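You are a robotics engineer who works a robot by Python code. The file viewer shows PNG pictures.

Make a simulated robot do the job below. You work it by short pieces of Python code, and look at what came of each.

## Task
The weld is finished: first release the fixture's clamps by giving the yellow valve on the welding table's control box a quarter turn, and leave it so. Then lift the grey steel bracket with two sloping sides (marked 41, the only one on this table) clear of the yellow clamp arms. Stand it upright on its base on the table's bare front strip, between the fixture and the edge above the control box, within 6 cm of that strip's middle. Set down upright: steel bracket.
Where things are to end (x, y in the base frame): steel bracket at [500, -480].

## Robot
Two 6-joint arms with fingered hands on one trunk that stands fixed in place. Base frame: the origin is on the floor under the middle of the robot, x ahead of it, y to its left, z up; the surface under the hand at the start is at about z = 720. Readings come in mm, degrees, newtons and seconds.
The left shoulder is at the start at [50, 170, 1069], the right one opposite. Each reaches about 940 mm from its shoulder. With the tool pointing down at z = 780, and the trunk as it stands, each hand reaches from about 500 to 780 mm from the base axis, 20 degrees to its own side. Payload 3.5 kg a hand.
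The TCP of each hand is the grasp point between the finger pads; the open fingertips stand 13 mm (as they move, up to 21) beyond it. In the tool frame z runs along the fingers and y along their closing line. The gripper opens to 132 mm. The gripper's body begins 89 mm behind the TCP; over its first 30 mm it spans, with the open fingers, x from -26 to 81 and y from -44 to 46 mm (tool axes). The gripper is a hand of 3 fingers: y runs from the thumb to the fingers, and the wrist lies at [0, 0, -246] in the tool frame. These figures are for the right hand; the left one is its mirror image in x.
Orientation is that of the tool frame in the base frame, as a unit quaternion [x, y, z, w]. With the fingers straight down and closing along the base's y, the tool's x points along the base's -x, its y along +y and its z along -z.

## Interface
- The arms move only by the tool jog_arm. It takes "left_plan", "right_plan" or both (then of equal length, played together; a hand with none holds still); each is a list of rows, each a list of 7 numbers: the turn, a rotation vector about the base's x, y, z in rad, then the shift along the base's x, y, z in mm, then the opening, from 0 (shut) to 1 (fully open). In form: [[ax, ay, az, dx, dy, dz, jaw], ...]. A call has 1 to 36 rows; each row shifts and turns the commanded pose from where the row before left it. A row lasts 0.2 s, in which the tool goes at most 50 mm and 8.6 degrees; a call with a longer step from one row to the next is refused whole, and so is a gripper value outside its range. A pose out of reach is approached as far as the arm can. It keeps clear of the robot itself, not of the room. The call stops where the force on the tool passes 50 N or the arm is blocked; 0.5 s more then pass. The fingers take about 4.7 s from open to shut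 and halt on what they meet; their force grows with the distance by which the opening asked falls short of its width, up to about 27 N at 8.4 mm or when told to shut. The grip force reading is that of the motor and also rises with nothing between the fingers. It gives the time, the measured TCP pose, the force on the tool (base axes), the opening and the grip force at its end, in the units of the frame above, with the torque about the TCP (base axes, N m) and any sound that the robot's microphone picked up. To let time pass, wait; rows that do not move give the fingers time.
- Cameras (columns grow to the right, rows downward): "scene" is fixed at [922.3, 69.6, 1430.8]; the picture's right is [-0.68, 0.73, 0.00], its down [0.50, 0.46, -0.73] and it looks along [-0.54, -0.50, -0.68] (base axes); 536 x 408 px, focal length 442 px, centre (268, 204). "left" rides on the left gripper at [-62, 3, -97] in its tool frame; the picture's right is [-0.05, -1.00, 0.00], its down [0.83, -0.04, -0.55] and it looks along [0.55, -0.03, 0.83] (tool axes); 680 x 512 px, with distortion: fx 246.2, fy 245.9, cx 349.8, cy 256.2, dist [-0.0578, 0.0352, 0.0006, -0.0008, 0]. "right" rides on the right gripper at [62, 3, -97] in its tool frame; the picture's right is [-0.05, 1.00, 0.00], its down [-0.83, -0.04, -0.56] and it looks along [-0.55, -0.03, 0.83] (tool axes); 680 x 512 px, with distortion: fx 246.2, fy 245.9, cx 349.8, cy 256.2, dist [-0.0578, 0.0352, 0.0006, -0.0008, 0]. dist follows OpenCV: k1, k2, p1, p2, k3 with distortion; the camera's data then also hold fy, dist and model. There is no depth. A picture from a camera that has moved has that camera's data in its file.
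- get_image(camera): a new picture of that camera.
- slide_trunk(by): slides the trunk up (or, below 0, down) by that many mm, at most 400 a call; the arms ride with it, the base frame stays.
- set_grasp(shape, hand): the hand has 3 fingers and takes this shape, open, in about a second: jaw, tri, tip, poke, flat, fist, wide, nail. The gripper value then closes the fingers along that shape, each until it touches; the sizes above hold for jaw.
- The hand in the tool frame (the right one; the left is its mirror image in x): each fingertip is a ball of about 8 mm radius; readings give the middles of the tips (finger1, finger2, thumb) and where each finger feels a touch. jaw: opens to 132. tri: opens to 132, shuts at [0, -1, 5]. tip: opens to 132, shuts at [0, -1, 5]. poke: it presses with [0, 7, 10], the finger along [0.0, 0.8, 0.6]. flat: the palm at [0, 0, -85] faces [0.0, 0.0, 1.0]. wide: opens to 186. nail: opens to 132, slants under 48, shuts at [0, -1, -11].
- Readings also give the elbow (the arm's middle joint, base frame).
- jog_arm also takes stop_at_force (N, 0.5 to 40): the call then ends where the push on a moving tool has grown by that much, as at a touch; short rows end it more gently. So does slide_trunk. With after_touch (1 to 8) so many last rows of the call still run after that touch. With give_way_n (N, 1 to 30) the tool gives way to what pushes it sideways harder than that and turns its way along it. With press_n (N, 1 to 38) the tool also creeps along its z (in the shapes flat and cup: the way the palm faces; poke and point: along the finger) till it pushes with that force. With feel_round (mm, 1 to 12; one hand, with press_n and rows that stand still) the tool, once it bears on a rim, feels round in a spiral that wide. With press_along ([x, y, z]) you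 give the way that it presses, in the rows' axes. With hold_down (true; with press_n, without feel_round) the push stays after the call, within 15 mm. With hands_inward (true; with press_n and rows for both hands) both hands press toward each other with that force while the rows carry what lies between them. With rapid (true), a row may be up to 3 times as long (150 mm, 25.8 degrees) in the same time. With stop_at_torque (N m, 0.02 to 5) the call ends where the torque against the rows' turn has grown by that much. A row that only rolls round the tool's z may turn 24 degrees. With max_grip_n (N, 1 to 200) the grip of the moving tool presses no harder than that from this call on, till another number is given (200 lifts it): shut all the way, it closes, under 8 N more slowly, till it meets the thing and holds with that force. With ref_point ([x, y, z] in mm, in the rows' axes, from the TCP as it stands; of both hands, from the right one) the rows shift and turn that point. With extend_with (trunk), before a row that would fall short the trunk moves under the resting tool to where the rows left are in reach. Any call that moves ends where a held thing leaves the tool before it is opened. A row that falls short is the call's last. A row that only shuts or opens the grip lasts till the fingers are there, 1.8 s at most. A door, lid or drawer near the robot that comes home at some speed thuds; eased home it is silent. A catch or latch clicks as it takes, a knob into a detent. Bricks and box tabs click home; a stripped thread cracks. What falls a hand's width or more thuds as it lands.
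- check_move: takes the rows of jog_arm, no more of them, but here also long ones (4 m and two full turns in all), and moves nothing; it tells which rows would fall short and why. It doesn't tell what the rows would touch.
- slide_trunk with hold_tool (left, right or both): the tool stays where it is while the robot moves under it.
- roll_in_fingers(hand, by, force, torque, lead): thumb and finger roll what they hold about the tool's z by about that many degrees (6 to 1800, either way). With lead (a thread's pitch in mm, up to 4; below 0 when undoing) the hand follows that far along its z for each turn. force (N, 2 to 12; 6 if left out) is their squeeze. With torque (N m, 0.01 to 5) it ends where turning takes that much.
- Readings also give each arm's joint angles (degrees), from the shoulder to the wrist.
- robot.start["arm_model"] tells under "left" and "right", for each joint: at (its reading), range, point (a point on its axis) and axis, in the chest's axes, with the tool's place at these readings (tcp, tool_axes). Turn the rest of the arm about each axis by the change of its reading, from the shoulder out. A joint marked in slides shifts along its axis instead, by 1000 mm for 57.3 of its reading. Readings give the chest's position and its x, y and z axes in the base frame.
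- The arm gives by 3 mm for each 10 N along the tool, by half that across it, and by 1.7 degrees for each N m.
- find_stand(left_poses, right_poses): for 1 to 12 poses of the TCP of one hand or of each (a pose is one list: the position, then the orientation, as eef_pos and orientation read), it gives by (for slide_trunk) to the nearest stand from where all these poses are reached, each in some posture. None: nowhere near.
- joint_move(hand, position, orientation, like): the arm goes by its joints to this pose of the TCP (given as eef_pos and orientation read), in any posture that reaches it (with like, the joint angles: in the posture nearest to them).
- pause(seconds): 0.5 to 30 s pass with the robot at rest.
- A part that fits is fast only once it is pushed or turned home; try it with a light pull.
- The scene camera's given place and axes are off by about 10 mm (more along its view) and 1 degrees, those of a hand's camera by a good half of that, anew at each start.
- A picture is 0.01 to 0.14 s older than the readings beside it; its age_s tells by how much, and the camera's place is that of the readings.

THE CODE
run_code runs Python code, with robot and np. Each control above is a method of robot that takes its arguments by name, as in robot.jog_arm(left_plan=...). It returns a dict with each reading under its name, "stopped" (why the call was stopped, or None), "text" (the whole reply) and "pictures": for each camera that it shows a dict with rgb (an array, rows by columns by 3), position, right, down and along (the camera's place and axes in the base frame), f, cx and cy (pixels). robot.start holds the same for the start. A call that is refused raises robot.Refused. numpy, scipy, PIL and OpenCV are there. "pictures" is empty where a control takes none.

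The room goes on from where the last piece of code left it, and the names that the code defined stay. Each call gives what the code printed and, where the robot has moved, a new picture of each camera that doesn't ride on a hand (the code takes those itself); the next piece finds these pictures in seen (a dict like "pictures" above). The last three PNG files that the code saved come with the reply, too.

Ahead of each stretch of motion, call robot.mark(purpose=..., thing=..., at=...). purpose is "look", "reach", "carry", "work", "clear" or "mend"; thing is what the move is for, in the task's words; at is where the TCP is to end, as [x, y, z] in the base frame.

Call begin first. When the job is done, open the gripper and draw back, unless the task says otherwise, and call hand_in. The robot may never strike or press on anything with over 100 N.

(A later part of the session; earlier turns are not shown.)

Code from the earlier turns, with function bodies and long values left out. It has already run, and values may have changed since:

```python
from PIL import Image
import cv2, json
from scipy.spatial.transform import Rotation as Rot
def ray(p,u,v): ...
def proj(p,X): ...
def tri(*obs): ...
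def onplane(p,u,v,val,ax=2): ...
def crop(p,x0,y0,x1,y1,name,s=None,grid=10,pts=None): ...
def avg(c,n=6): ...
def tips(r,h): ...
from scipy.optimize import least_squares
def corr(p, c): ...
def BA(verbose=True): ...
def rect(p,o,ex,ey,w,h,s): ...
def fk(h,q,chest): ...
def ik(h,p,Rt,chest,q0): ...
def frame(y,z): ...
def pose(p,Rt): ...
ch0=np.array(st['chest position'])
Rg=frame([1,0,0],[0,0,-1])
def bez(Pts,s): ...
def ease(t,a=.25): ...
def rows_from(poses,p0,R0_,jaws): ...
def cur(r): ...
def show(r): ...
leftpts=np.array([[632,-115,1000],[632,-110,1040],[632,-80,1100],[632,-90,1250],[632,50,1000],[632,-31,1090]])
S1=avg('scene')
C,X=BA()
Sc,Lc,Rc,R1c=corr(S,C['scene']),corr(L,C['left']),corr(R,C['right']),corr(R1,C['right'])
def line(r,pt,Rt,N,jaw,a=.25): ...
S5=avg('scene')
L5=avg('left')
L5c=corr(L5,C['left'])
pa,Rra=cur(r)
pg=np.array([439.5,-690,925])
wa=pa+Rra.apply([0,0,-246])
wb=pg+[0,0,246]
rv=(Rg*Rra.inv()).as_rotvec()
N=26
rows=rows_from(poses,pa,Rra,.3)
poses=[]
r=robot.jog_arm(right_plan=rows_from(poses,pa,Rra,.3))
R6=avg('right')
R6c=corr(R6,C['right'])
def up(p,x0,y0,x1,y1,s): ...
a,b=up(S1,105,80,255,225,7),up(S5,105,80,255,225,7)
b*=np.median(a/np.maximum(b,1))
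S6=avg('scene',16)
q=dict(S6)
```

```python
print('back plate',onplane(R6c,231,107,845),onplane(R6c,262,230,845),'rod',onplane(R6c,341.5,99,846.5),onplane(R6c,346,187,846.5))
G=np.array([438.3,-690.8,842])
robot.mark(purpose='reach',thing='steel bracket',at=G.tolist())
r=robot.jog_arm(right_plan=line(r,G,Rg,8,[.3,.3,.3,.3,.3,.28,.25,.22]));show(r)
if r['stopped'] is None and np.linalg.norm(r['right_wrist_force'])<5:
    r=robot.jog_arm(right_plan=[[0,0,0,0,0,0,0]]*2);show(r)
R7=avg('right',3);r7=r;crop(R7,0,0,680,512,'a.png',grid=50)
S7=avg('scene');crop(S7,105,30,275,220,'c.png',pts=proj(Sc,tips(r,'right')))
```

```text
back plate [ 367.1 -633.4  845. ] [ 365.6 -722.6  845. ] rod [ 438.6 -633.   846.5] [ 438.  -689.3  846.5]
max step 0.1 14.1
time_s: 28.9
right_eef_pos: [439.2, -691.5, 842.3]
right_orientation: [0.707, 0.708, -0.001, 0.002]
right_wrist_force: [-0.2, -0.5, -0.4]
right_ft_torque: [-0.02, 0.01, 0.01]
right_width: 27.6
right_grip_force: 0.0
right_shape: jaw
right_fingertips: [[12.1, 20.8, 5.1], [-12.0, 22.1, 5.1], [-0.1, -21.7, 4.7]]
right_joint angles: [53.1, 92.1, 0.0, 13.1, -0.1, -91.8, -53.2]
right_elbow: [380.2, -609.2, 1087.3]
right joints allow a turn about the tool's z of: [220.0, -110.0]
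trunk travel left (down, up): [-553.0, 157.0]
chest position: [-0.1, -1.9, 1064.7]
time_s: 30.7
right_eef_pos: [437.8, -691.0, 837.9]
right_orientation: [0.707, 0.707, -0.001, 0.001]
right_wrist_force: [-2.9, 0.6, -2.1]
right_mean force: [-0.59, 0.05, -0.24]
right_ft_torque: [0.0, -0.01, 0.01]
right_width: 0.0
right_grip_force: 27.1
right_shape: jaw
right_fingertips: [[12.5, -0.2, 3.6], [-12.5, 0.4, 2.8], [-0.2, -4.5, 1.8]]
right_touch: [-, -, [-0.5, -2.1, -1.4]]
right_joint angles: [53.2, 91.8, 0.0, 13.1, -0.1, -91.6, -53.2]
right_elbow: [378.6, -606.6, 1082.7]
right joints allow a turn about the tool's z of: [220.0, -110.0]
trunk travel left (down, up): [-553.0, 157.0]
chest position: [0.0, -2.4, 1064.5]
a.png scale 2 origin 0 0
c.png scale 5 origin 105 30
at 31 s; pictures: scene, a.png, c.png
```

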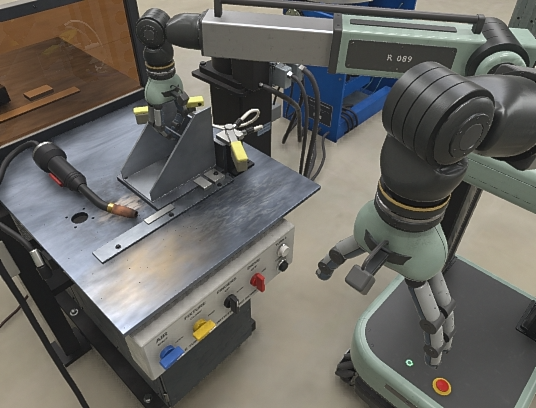

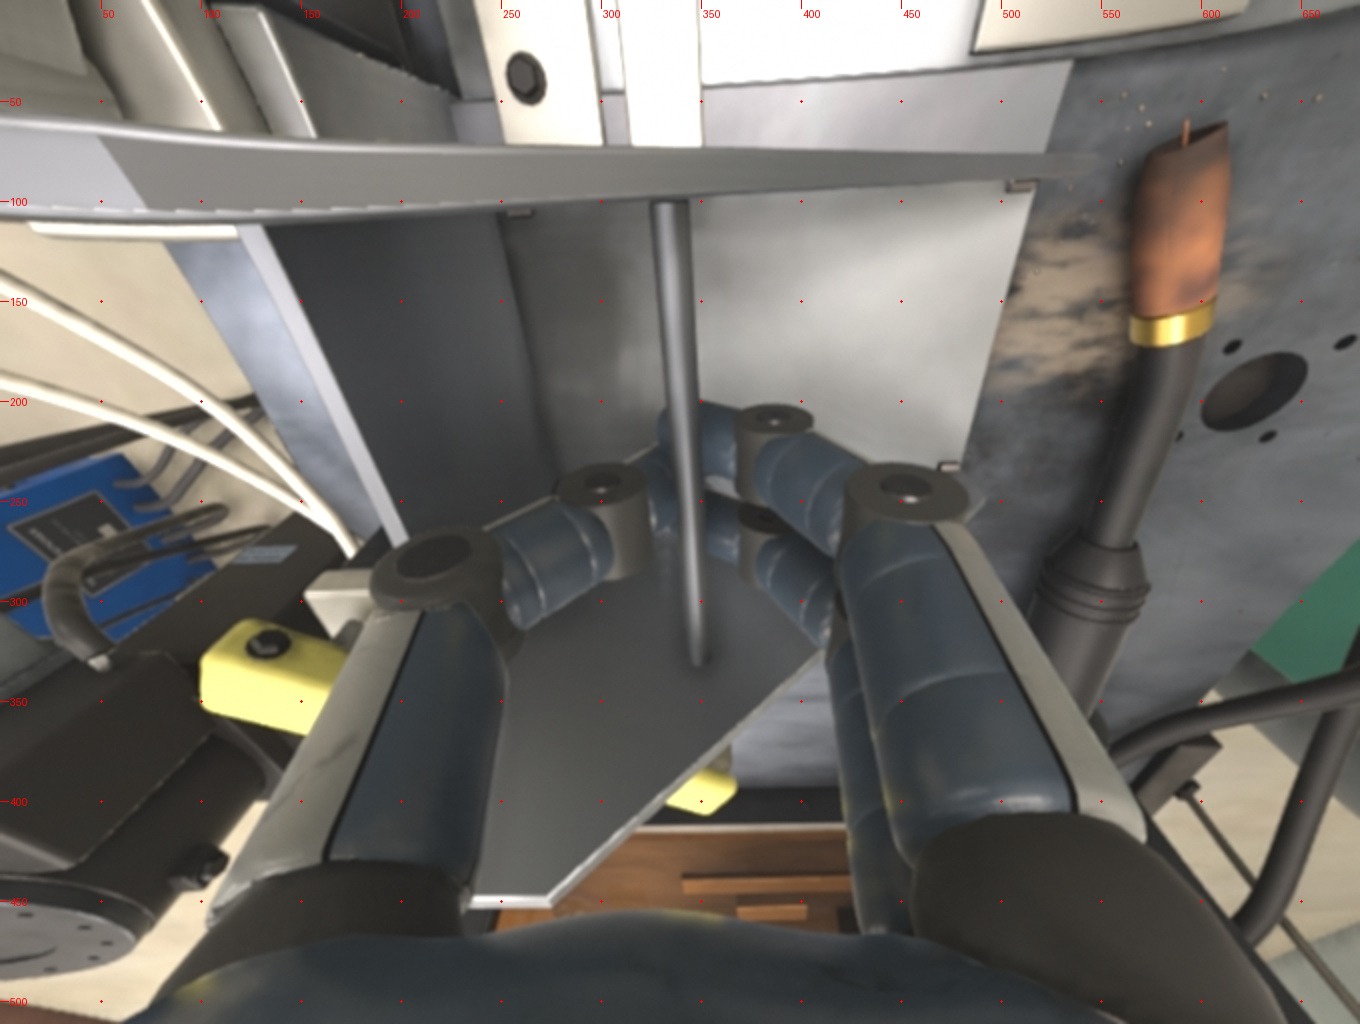

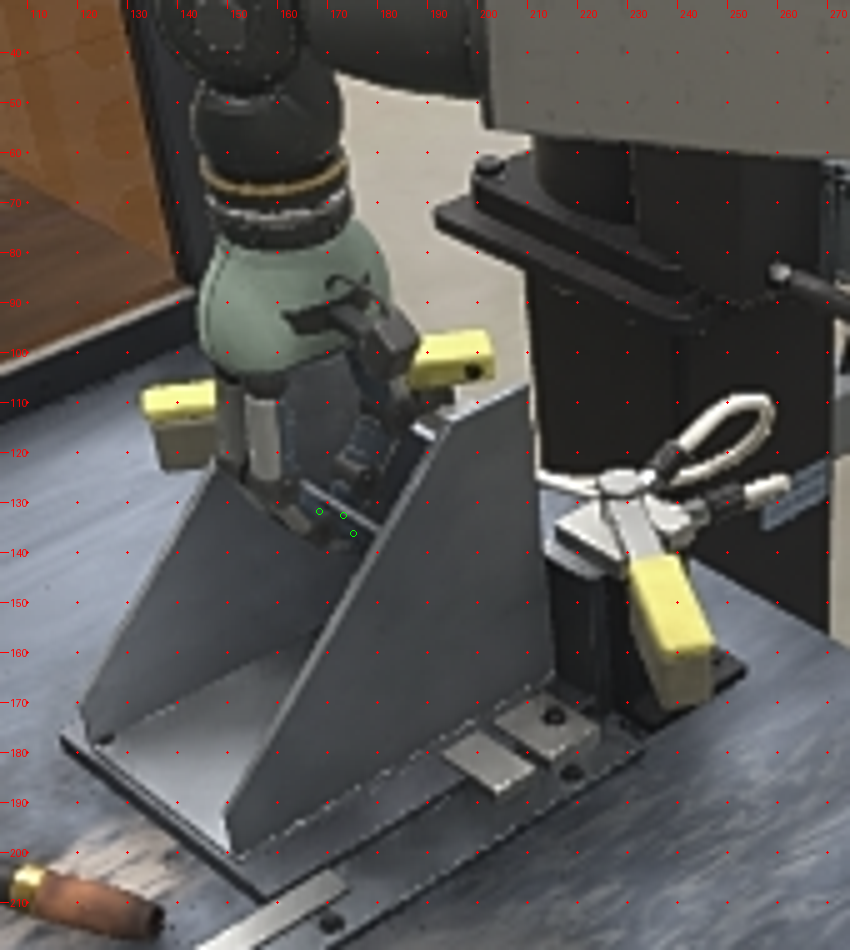

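```python
robot.mark(purpose='carry',thing='steel bracket',at=[505,-480,828])
d=np.diff([ease(i/8,.4) for i in range(9)])
rows=[[0,0,0,float(5*x),0,float(25*x),0] for x in d]+[[0]*7]*2
r=robot.jog_arm(right_plan=rows);show(r)
R8=avg('right',3);r8=r;crop(R8,0,0,680,512,'a.png',grid=50)
S8=avg('scene');crop(S8,105,30,275,220,'c.png',pts=proj(Sc,tips(r,'right')))
```

```text
time_s: 33.7
right_eef_pos: [445.1, -690.6, 865.8]
right_orientation: [0.707, 0.708, -0.002, 0.001]
right_wrist_force: [0.0, 0.9, -32.1]
right_mean force: [0.29, -0.07, -32.36]
right_ft_torque: [-0.02, 0.01, -0.03]
right_width: 0.0
right_grip_force: 26.9
right_shape: jaw
right_fingertips: [[12.5, 1.9, 5.2], [-12.8, 2.0, 3.8], [0.0, -5.2, 3.1]]
right_touch: [[11.2, 1.3, -0.8], [-9.7, 1.8, -2.5], [1.1, -2.5, -2.3]]
right_joint angles: [52.7, 94.3, 0.0, 13.2, -0.2, -94.1, -52.8]
right_elbow: [381.8, -607.7, 1108.6]
right joints allow a turn about the tool's z of: [220.0, -120.0]
trunk travel left (down, up): [-553.0, 157.0]
chest position: [1.2, -3.3, 1065.0]
a.png scale 2 origin 0 0
c.png scale 5 origin 105 30
at 34 s; pictures: scene, a.png, c.png
```

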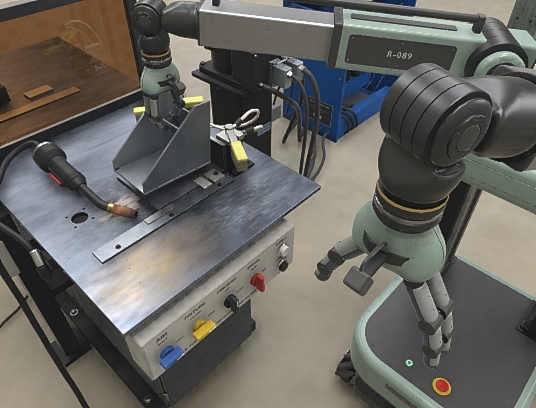

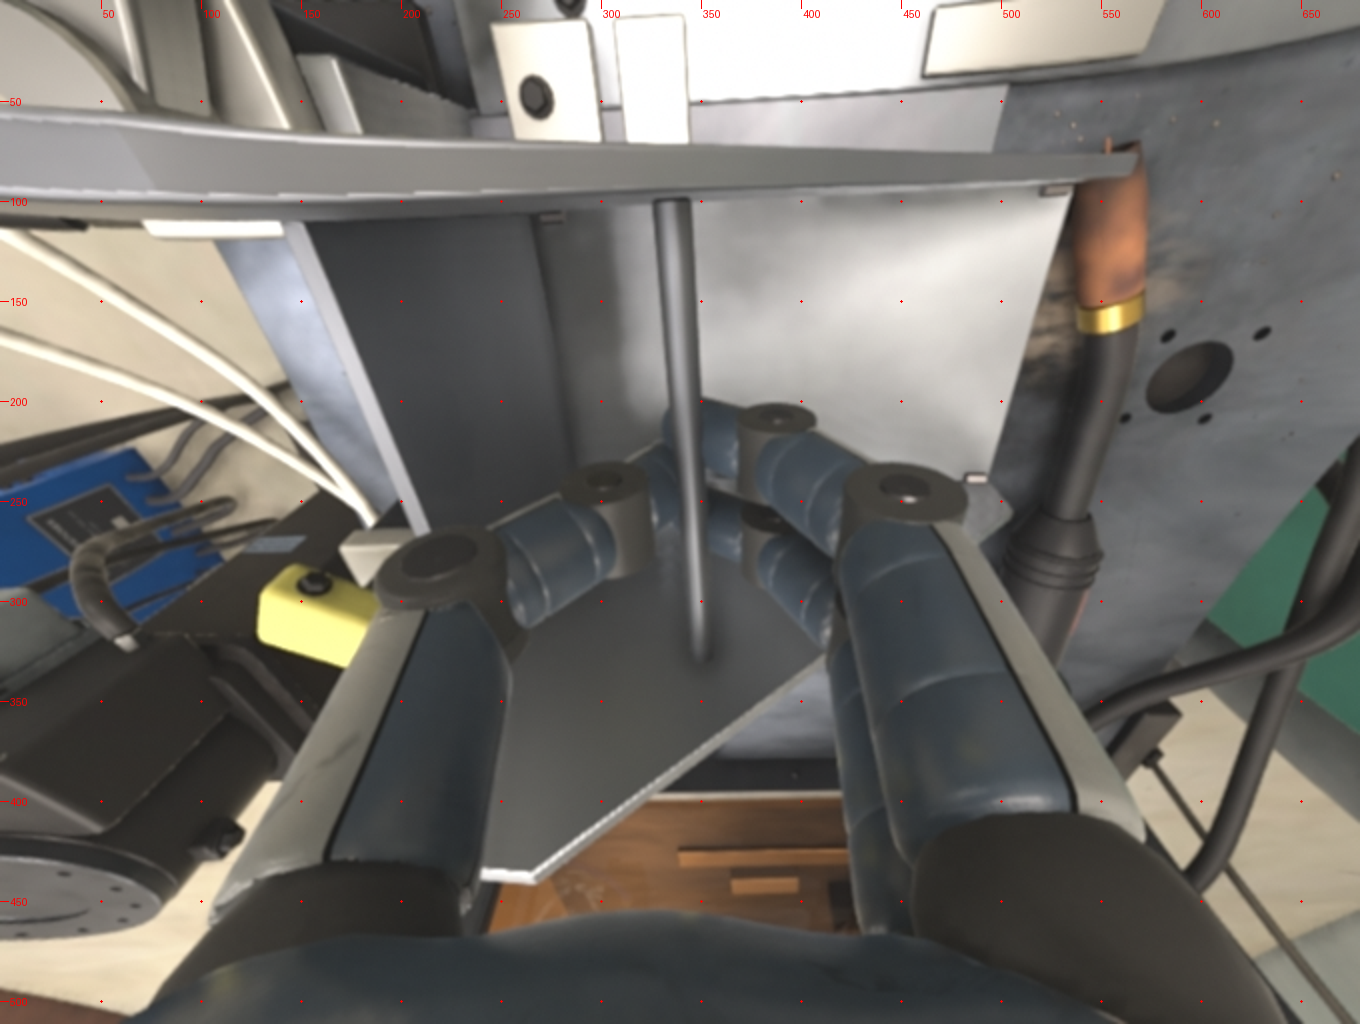

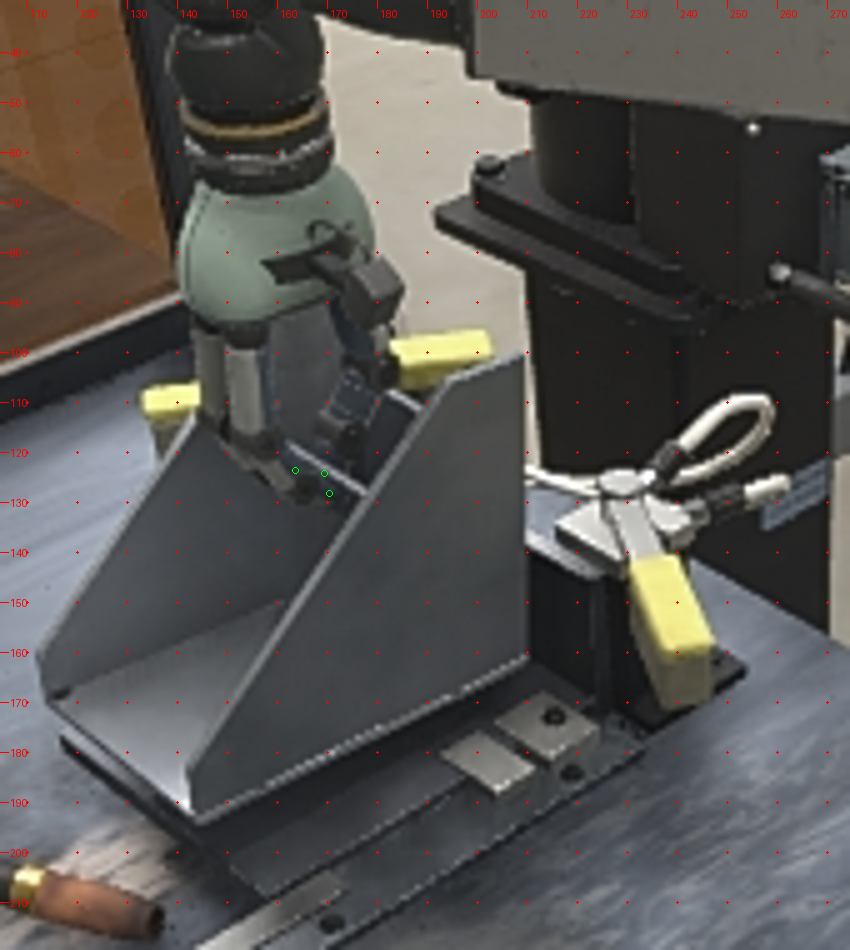

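```python
R7c,R8c=corr(R7,C['right']),corr(R8,C['right'])
print('arm tip',tri((Sc,237,160),(L5c,627,331)),tri((Sc,247.3,158.5),(L5c,611,338)))
print('front foot rest',tri((Sc,152.3,201.3),(Rc,264,232)),onplane(Sc,152.3,201.3,-630,1),'back foot rest',onplane(Sc,215.3,164,-630,1))
f=onplane(Sc,144.3,194,-630,1);b=onplane(Sc,210.3,160.7,-630,1);t=onplane(Sc,209,100,-630,1)
print(f,b,t,np.degrees(np.arctan2(f[2]-b[2],f[0]-b[0])),np.degrees(np.arctan2(b[0]-t[0],t[2]-b[2])))
# tack welds in hand camera
w1_=onplane(R7c,260,105,738);w2_=onplane(R7c,510,92,738);w3_=onplane(R7c,474,233,738);tp=onplane(R7c,274,449,902)
rod0=np.array([438.3,-691,846.5]);M=np.array([w1_,w2_,w3_,tp,onplane(R7c,334.5,100,846.5),onplane(R7c,348,330,846.5)])-rod0;print(M)
uv=np.array([[276,107.5],[527,94],[487,238.5],[266,438],[335.5,99],[350,328]])
s=least_squares(lambda x:(proj(R8c,Rot.from_rotvec(np.radians(x[:3])).apply(M)+x[3:])-uv).ravel(),np.r_[0,0,0,445,-691,873]);print(s.x.round(1),s.fun.round(1))
```

```text
arm tip (array([ 408.3, -499.6,  842.3]), [0.1, 0.1]) (array([ 389.1, -487.4,  842.2]), [0.1, 0.1])
front foot rest (array([ 557.4, -629.6,  737.1]), [0.5, 0.5]) [ 557.5 -630.   737.2] back foot rest [ 364.8 -630.   737.5]
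[ 572.5 -630.   769.2] [ 379.6 -630.   756. ] [ 365.9 -630.   918.9] 3.9146040170963485 4.807301153583872
[[ -59.1   57.  -108.5]
 [ 114.6   57.3 -108.5]
 [ 115.1  -52.6 -108.5]
 [ -29.1  -55.6   55.5]
 [   0.6   58.5    0. ]
 [  -0.5  -52.1    0. ]]
[  -1.4   -4.5    0.4  444.8 -690.   872.6] [-0.   0.2  0.  -0.2  0.1  0.2  0.5 -0.1  0.2 -0.2 -1.   0.4]
at 34 s; pictures: none, as the robot has not moved
```

```python
pa,Rra=cur(r);N=36
ctrl=[pa,[448,-692,1010],[500,-640,1040],[512,-470,1050],[503,-480,930],[501,-480,850]]
poses=[(bez(ctrl,ease(i/N,.25)),Rra) for i in range(1,N+1)]
print(np.array([p for p,_ in poses])[::2].round())
rows=rows_from(poses,pa,Rra,0)
c=robot.check_move(right_plan=rows)['text'];print(c)
if c.startswith('every row'):
    r=robot.jog_arm(right_plan=rows);show(r)
R9=avg('right',3);r9=r;crop(R9,0,0,680,512,'a.png',grid=50)
S9=avg('scene');crop(S9,105,70,335,300,'c.png',grid=20)
```

```text
[[ 445. -691.  867.]
 [ 446. -691.  879.]
 [ 447. -689.  900.]
 [ 451. -685.  928.]
 [ 457. -675.  958.]
 [ 466. -658.  983.]
 [ 476. -635. 1000.]
 [ 484. -608. 1010.]
 [ 491. -580. 1012.]
 [ 497. -553. 1006.]
 [ 501. -528.  994.]
 [ 503. -508.  975.]
 [ 504. -493.  950.]
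 [ 503. -484.  921.]
 [ 502. -481.  893.]
 [ 502. -480.  871.]
 [ 501. -480.  858.]
 [ 501. -480.  851.]]
max step 0.0 16.7
every row is in reach
right fingertips at the last pose, as now bent (base frame): [[502.0, -468.0, 846.0], [502.0, -492.0, 847.0], [495.0, -480.0, 848.0]]
time_s: 41.0
right_eef_pos: [499.4, -479.8, 851.0]
right_orientation: [0.706, 0.708, 0.001, 0.0]
right_wrist_force: [0.5, -0.7, -33.4]
right_ft_torque: [-0.04, 0.03, 0.0]
right_width: 0.0
right_grip_force: 27.3
right_shape: jaw
right_fingertips: [[12.5, 1.9, 5.2], [-12.8, 2.0, 3.8], [0.0, -5.2, 3.1]]
right_touch: [[11.1, 2.6, -1.0], [-11.2, 1.9, -1.7], [0.3, -2.5, -2.1]]
right_joint angles: [34.5, 93.7, 0.0, 7.1, 0.1, -93.5, -34.6]
right_elbow: [416.3, -422.4, 1094.6]
right joints allow a turn about the tool's z of: [200.0, -130.0]
trunk travel left (down, up): [-553.0, 157.0]
chest position: [1.2, -2.9, 1065.7]
a.png scale 2 origin 0 0
c.png scale 4 origin 105 70
at 41 s; pictures: scene, a.png, c.png
```

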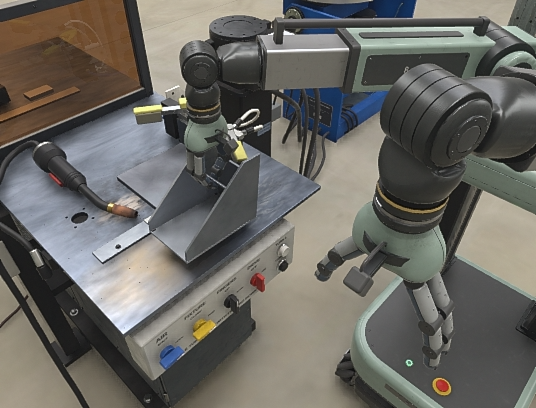

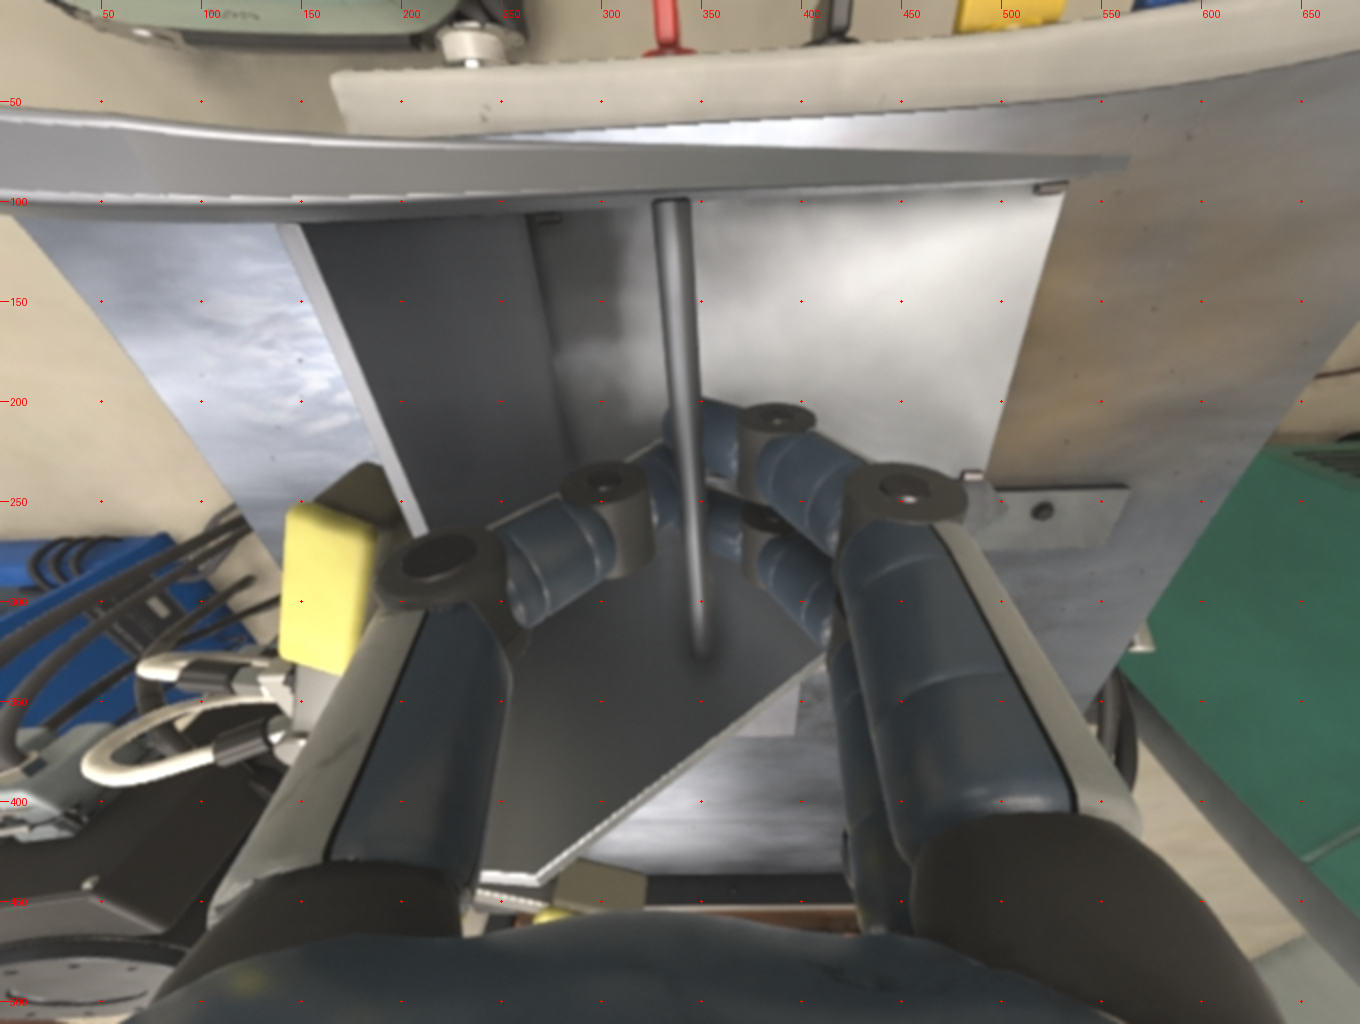

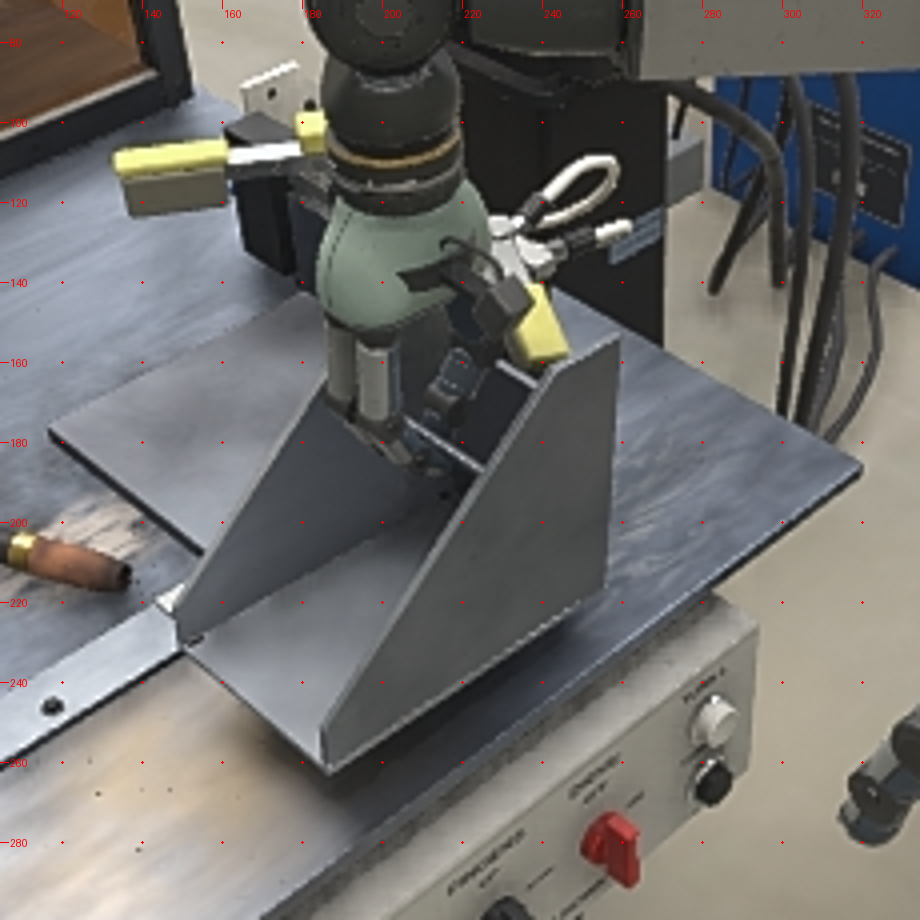

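```python
steps=[(0,-2),(0,-4),(0,-4),(0,-3),(0,-2),(0,-1.5),(1,-1.2),(1.6,-1.2),(1.8,-1.2),(1.8,-1.2),(1.3,-1.2),(0,-1.5),(0,-1.5),(0,-1.5),(0,0),(0,0)]
r=robot.jog_arm(right_plan=[[0,0,0,a,0,b,0] for a,b in steps]);show(r)
R10=avg('right',3);crop(R10,0,0,680,512,'a.png',grid=50)
S10=avg('scene');crop(S10,105,70,335,300,'c.png',grid=20)
```

```text
time_s: 44.4
right_eef_pos: [508.2, -479.9, 826.3]
right_orientation: [0.706, 0.708, 0.001, -0.001]
right_wrist_force: [0.7, 0.2, -27.9]
right_mean force: [1.3, -0.04, -28.53]
right_ft_torque: [0.01, 0.04, -0.02]
right_width: 0.0
right_grip_force: 27.2
right_shape: jaw
right_fingertips: [[12.5, 1.9, 5.2], [-12.8, 2.0, 3.8], [0.0, -5.2, 3.1]]
right_touch: [[10.2, 2.4, -2.5], [-10.1, 3.7, -2.2], [0.5, -1.0, -2.9]]
right_joint angles: [34.1, 91.0, 0.0, 7.5, 0.2, -90.9, -34.2]
right_elbow: [422.5, -420.7, 1076.6]
right joints allow a turn about the tool's z of: [200.0, -130.0]
trunk travel left (down, up): [-553.0, 157.0]
chest position: [1.1, -2.7, 1065.7]
a.png scale 2 origin 0 0
c.png scale 4 origin 105 70
at 44 s; pictures: scene, a.png, c.png
```

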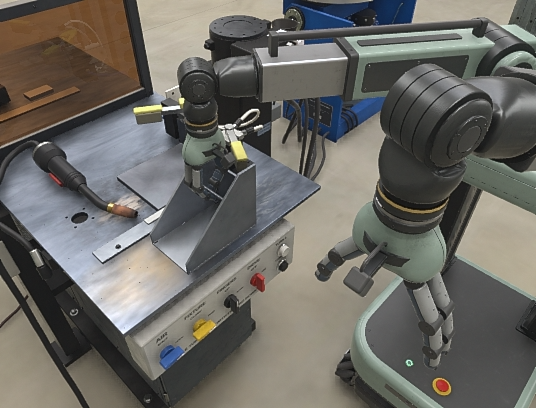

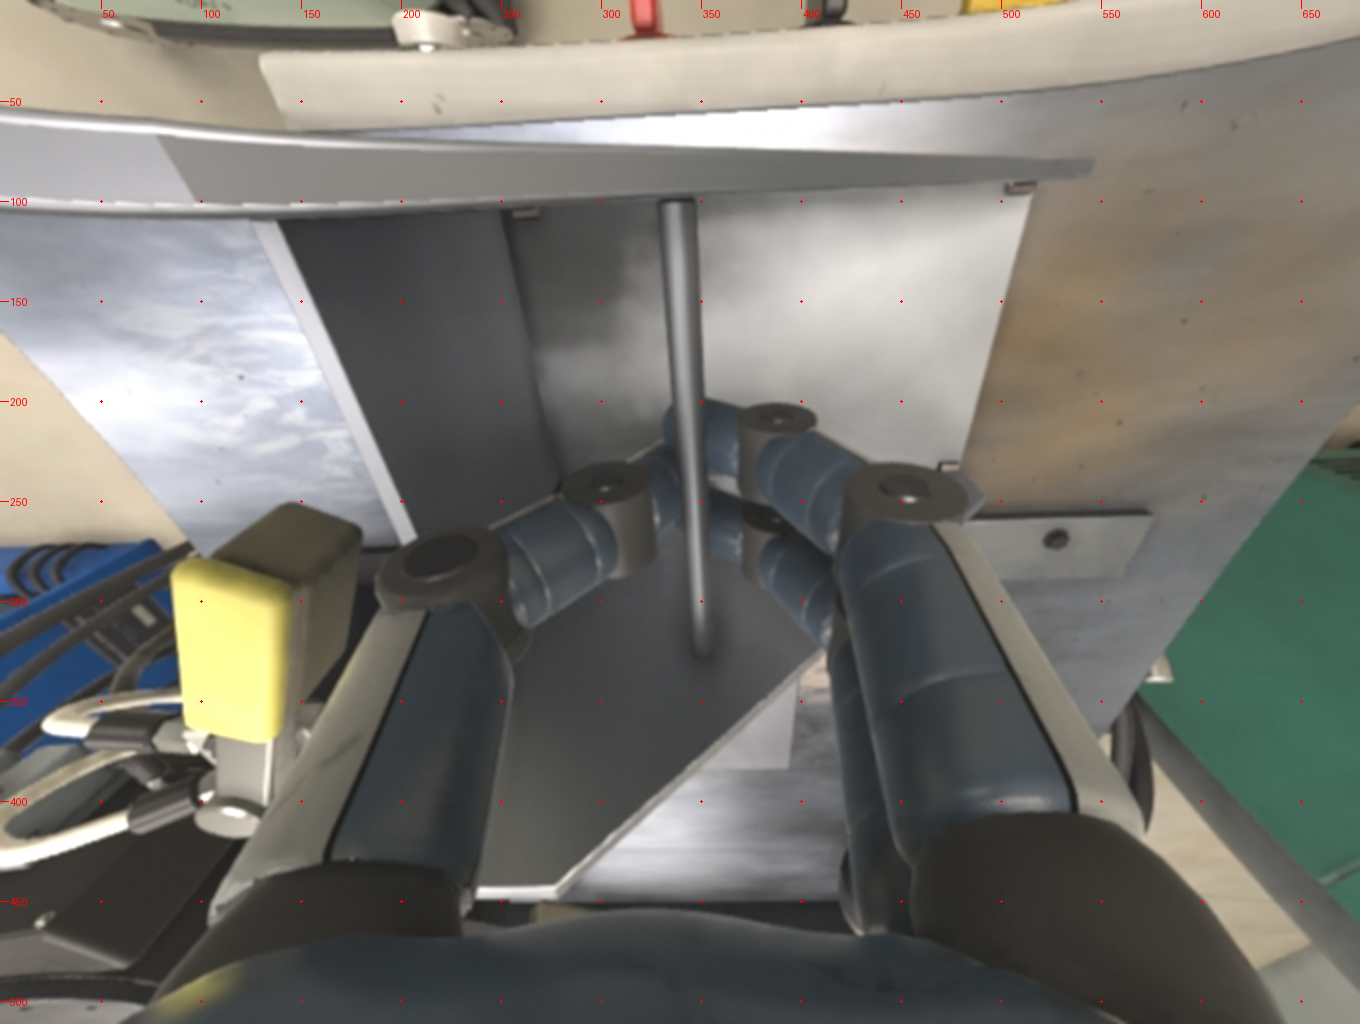

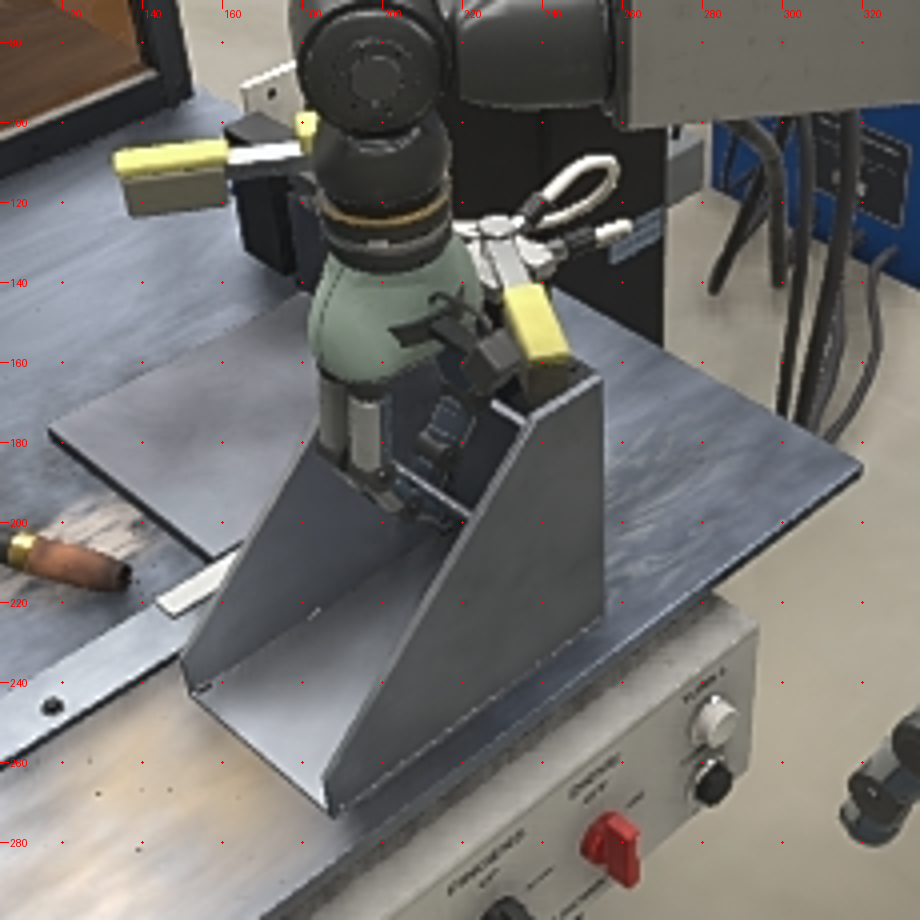

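```python
r=robot.jog_arm(right_plan=[[0,0,0,0,0,b,0] for b in (-1.5,-2,-2,-1.5,0,0,0)]);show(r)
```

```text
time_s: 45.8
right_eef_pos: [507.0, -479.8, 825.9]
right_orientation: [0.706, 0.708, 0.001, 0.0]
right_wrist_force: [1.2, -2.0, -13.1]
right_mean force: [1.15, -0.9, -12.66]
right_ft_torque: [0.0, 0.02, -0.03]
right_width: 0.0
right_grip_force: 27.3
right_shape: jaw
right_fingertips: [[12.2, 0.9, 4.3], [-12.8, 2.0, 3.8], [-0.3, -3.4, 1.6]]
right_touch: [-, -, [0.0, -1.0, -1.3]]
right_joint angles: [34.1, 90.7, 0.0, 7.5, 0.2, -90.6, -34.2]
right_elbow: [421.8, -421.0, 1072.6]
right joints allow a turn about the tool's z of: [200.0, -130.0]
trunk travel left (down, up): [-553.0, 157.0]
chest position: [1.1, -0.9, 1065.6]
at 46 s; pictures: scene
```

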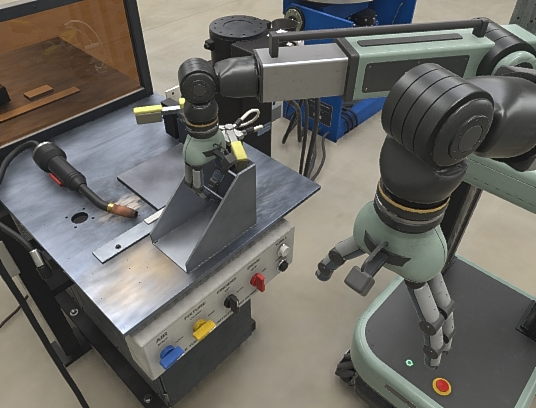

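```python
r=robot.jog_arm(right_plan=[[0,0,0,0,0,b,0] for b in (-2,-2,-1.5,0,0)]);show(r)
if r['right_wrist_force'][2]>-7:
    robot.mark(purpose='clear',thing='steel bracket',at=[507,-480,990])
    r=robot.jog_arm(right_plan=[[0,0,0,0,0,0,.32]]);show(r)
    if r['right_width']>30:
        p,Rr=cur(r)
        r=robot.jog_arm(right_plan=line(r,[p[0],p[1],990],Rr,14,[.32]*5+list(np.linspace(.4,1,9))));show(r)
R11=avg('right');crop(R11,0,0,680,512,'a.png',grid=50)
S11=avg('scene');crop(S11,85,70,335,385,'c.png',grid=20)
```

```text
time_s: 46.9
right_eef_pos: [506.1, -479.6, 821.7]
right_orientation: [0.706, 0.708, 0.001, 0.0]
right_wrist_force: [-0.7, -1.1, -4.1]
right_mean force: [-0.4, -0.91, -4.47]
right_ft_torque: [0.04, 0.04, -0.03]
right_width: 0.0
right_grip_force: 27.1
right_shape: jaw
right_fingertips: [[11.9, -0.6, 4.3], [-11.4, 1.0, 3.3], [0.1, -3.1, 2.0]]
right_joint angles: [34.1, 90.4, 0.0, 7.5, 0.2, -90.2, -34.2]
right_elbow: [424.3, -421.7, 1070.9]
right joints allow a turn about the tool's z of: [200.0, -130.0]
trunk travel left (down, up): [-553.0, 157.0]
chest position: [0.1, -1.8, 1065.5]
time_s: 50.5
right_eef_pos: [506.2, -479.9, 823.0]
right_orientation: [0.706, 0.708, 0.001, 0.0]
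right_wrist_force: [-0.8, 0.1, 0.4]
right_mean force: [0.21, -0.18, -3.86]
right_ft_torque: [0.01, -0.02, 0.0]
right_width: 41.7
right_grip_force: 0.0
right_shape: jaw
right_fingertips: [[12.6, 29.8, 7.2], [-12.0, 29.7, 5.3], [0.1, -29.4, 4.4]]
right_joint angles: [34.2, 90.6, 0.0, 7.4, 0.2, -90.4, -34.3]
right_elbow: [422.7, -422.5, 1069.7]
right joints allow a turn about the tool's z of: [200.0, -130.0]
trunk travel left (down, up): [-551.0, 159.0]
chest position: [-0.0, -1.6, 1065.5]
max step 0.0 15.9
time_s: 53.6
right_eef_pos: [507.3, -480.6, 979.9]
right_orientation: [0.706, 0.708, 0.001, 0.0]
right_wrist_force: [-1.2, 0.3, -0.1]
right_ft_torque: [-0.02, 0.01, 0.0]
right_width: 130.9
right_grip_force: 0.1
right_shape: jaw
right_fingertips: [[12.1, 73.4, 4.6], [-11.3, 73.4, 5.4], [-0.3, -73.5, 5.8]]
right_joint angles: [34.2, 106.3, 0.0, 8.9, 0.2, -106.1, -34.2]
right_elbow: [427.6, -426.5, 1199.0]
right joints allow a turn about the tool's z of: [200.0, -130.0]
trunk travel left (down, up): [-551.0, 159.0]
chest position: [-0.0, -1.5, 1065.5]
a.png scale 2 origin 0 0
c.png scale 3 origin 85 70
at 54 s; pictures: scene, a.png, c.png
```

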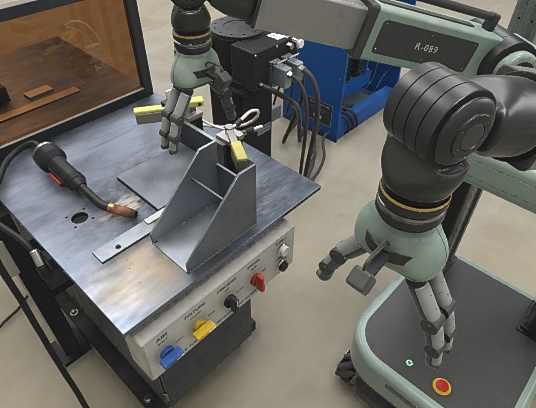

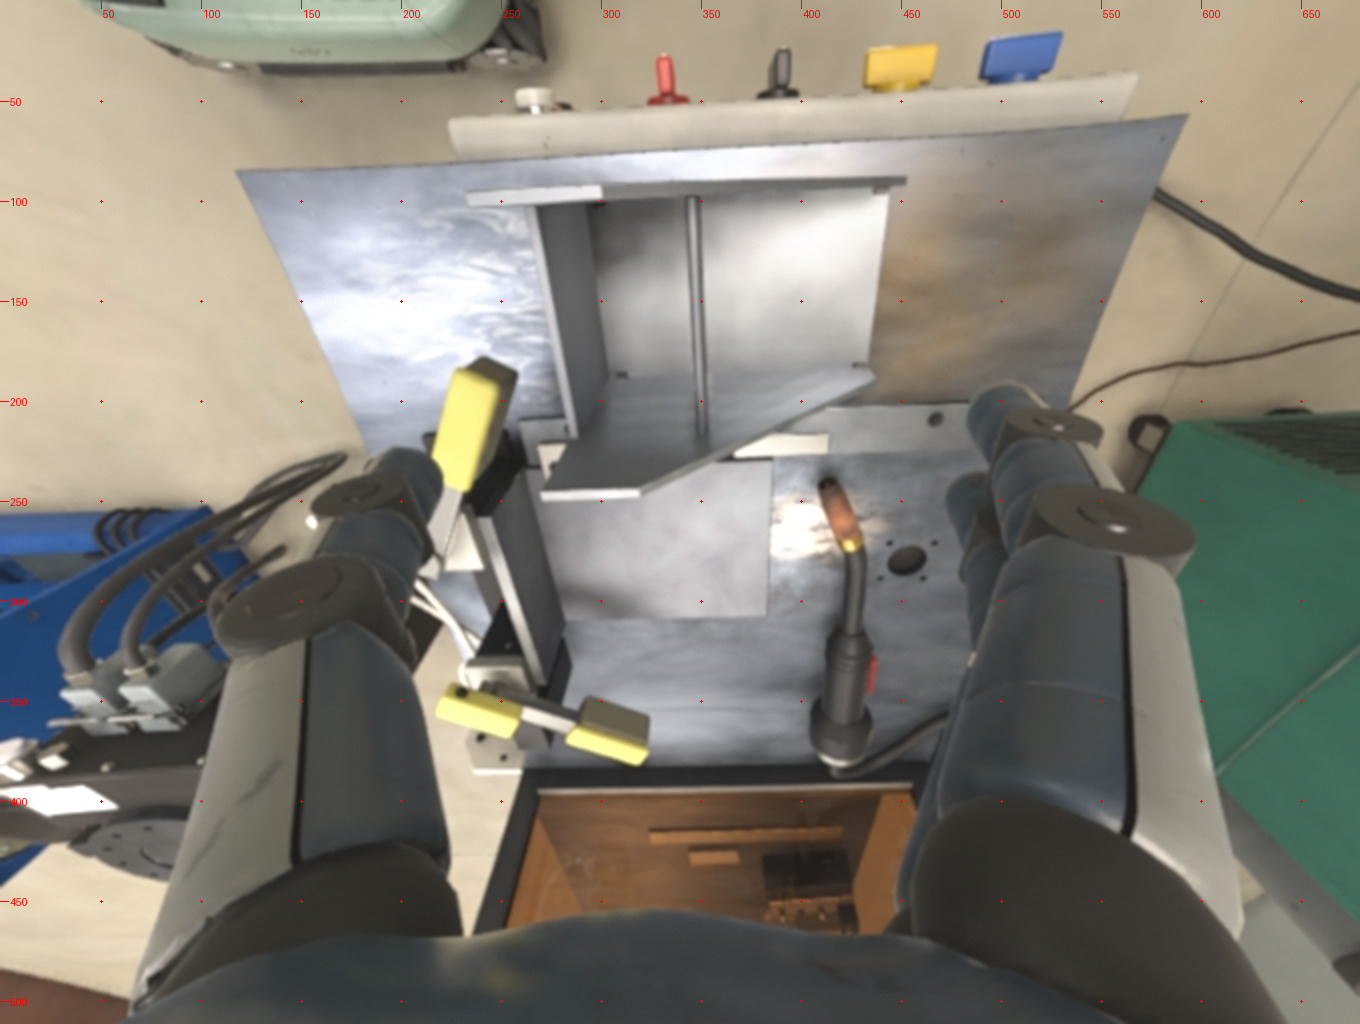

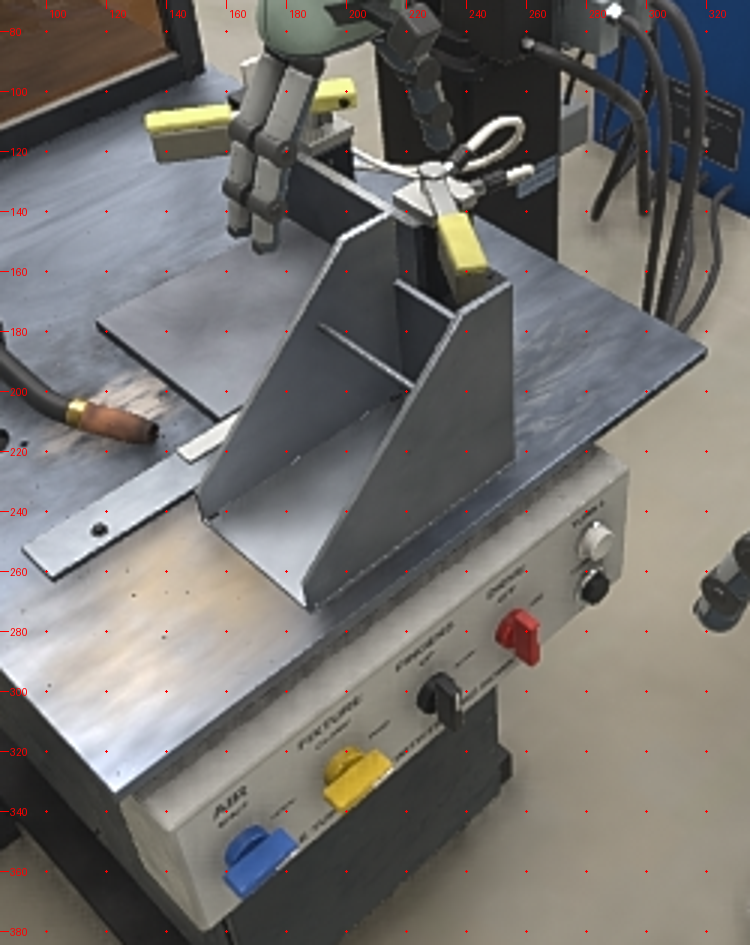

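```python
Q=corr(R11,C['right'])
a=tri((Sc,187.5,272),(Q,444,89));b=tri((Sc,152,242.5),(Q,433,185));c=onplane(Sc,255.5,223.5,724)
print(a,b,c,tri((Sc,255,164),(Q,233,95)),tri((Sc,238,174.5),(Q,300,92)),tri((Sc,198,149),(Q,320,247)))
m=(b[0]+c)/2;print('middle',m,np.linalg.norm(m[:2]-[500,-480]))
```

```text
(array([ 626.9, -418.8,  726.4]), [0.9, 0.9]) (array([ 628.8, -536.2,  725.6]), [0.2, 0.2]) [ 435.9 -418.3  724. ] (array([ 435.9, -417.2,  890.7]), [0.2, 0.2]) (array([ 480.6, -418. ,  890.2]), [0.5, 0.5]) (array([ 480.6, -536.3,  890.6]), [0.0, 0.0])
middle [ 532.35 -477.25  724.8 ] 32.46667522244916
at 54 s; pictures: none, as the robot has not moved
```

Request:
hand_in()

```text
Handed in.
```

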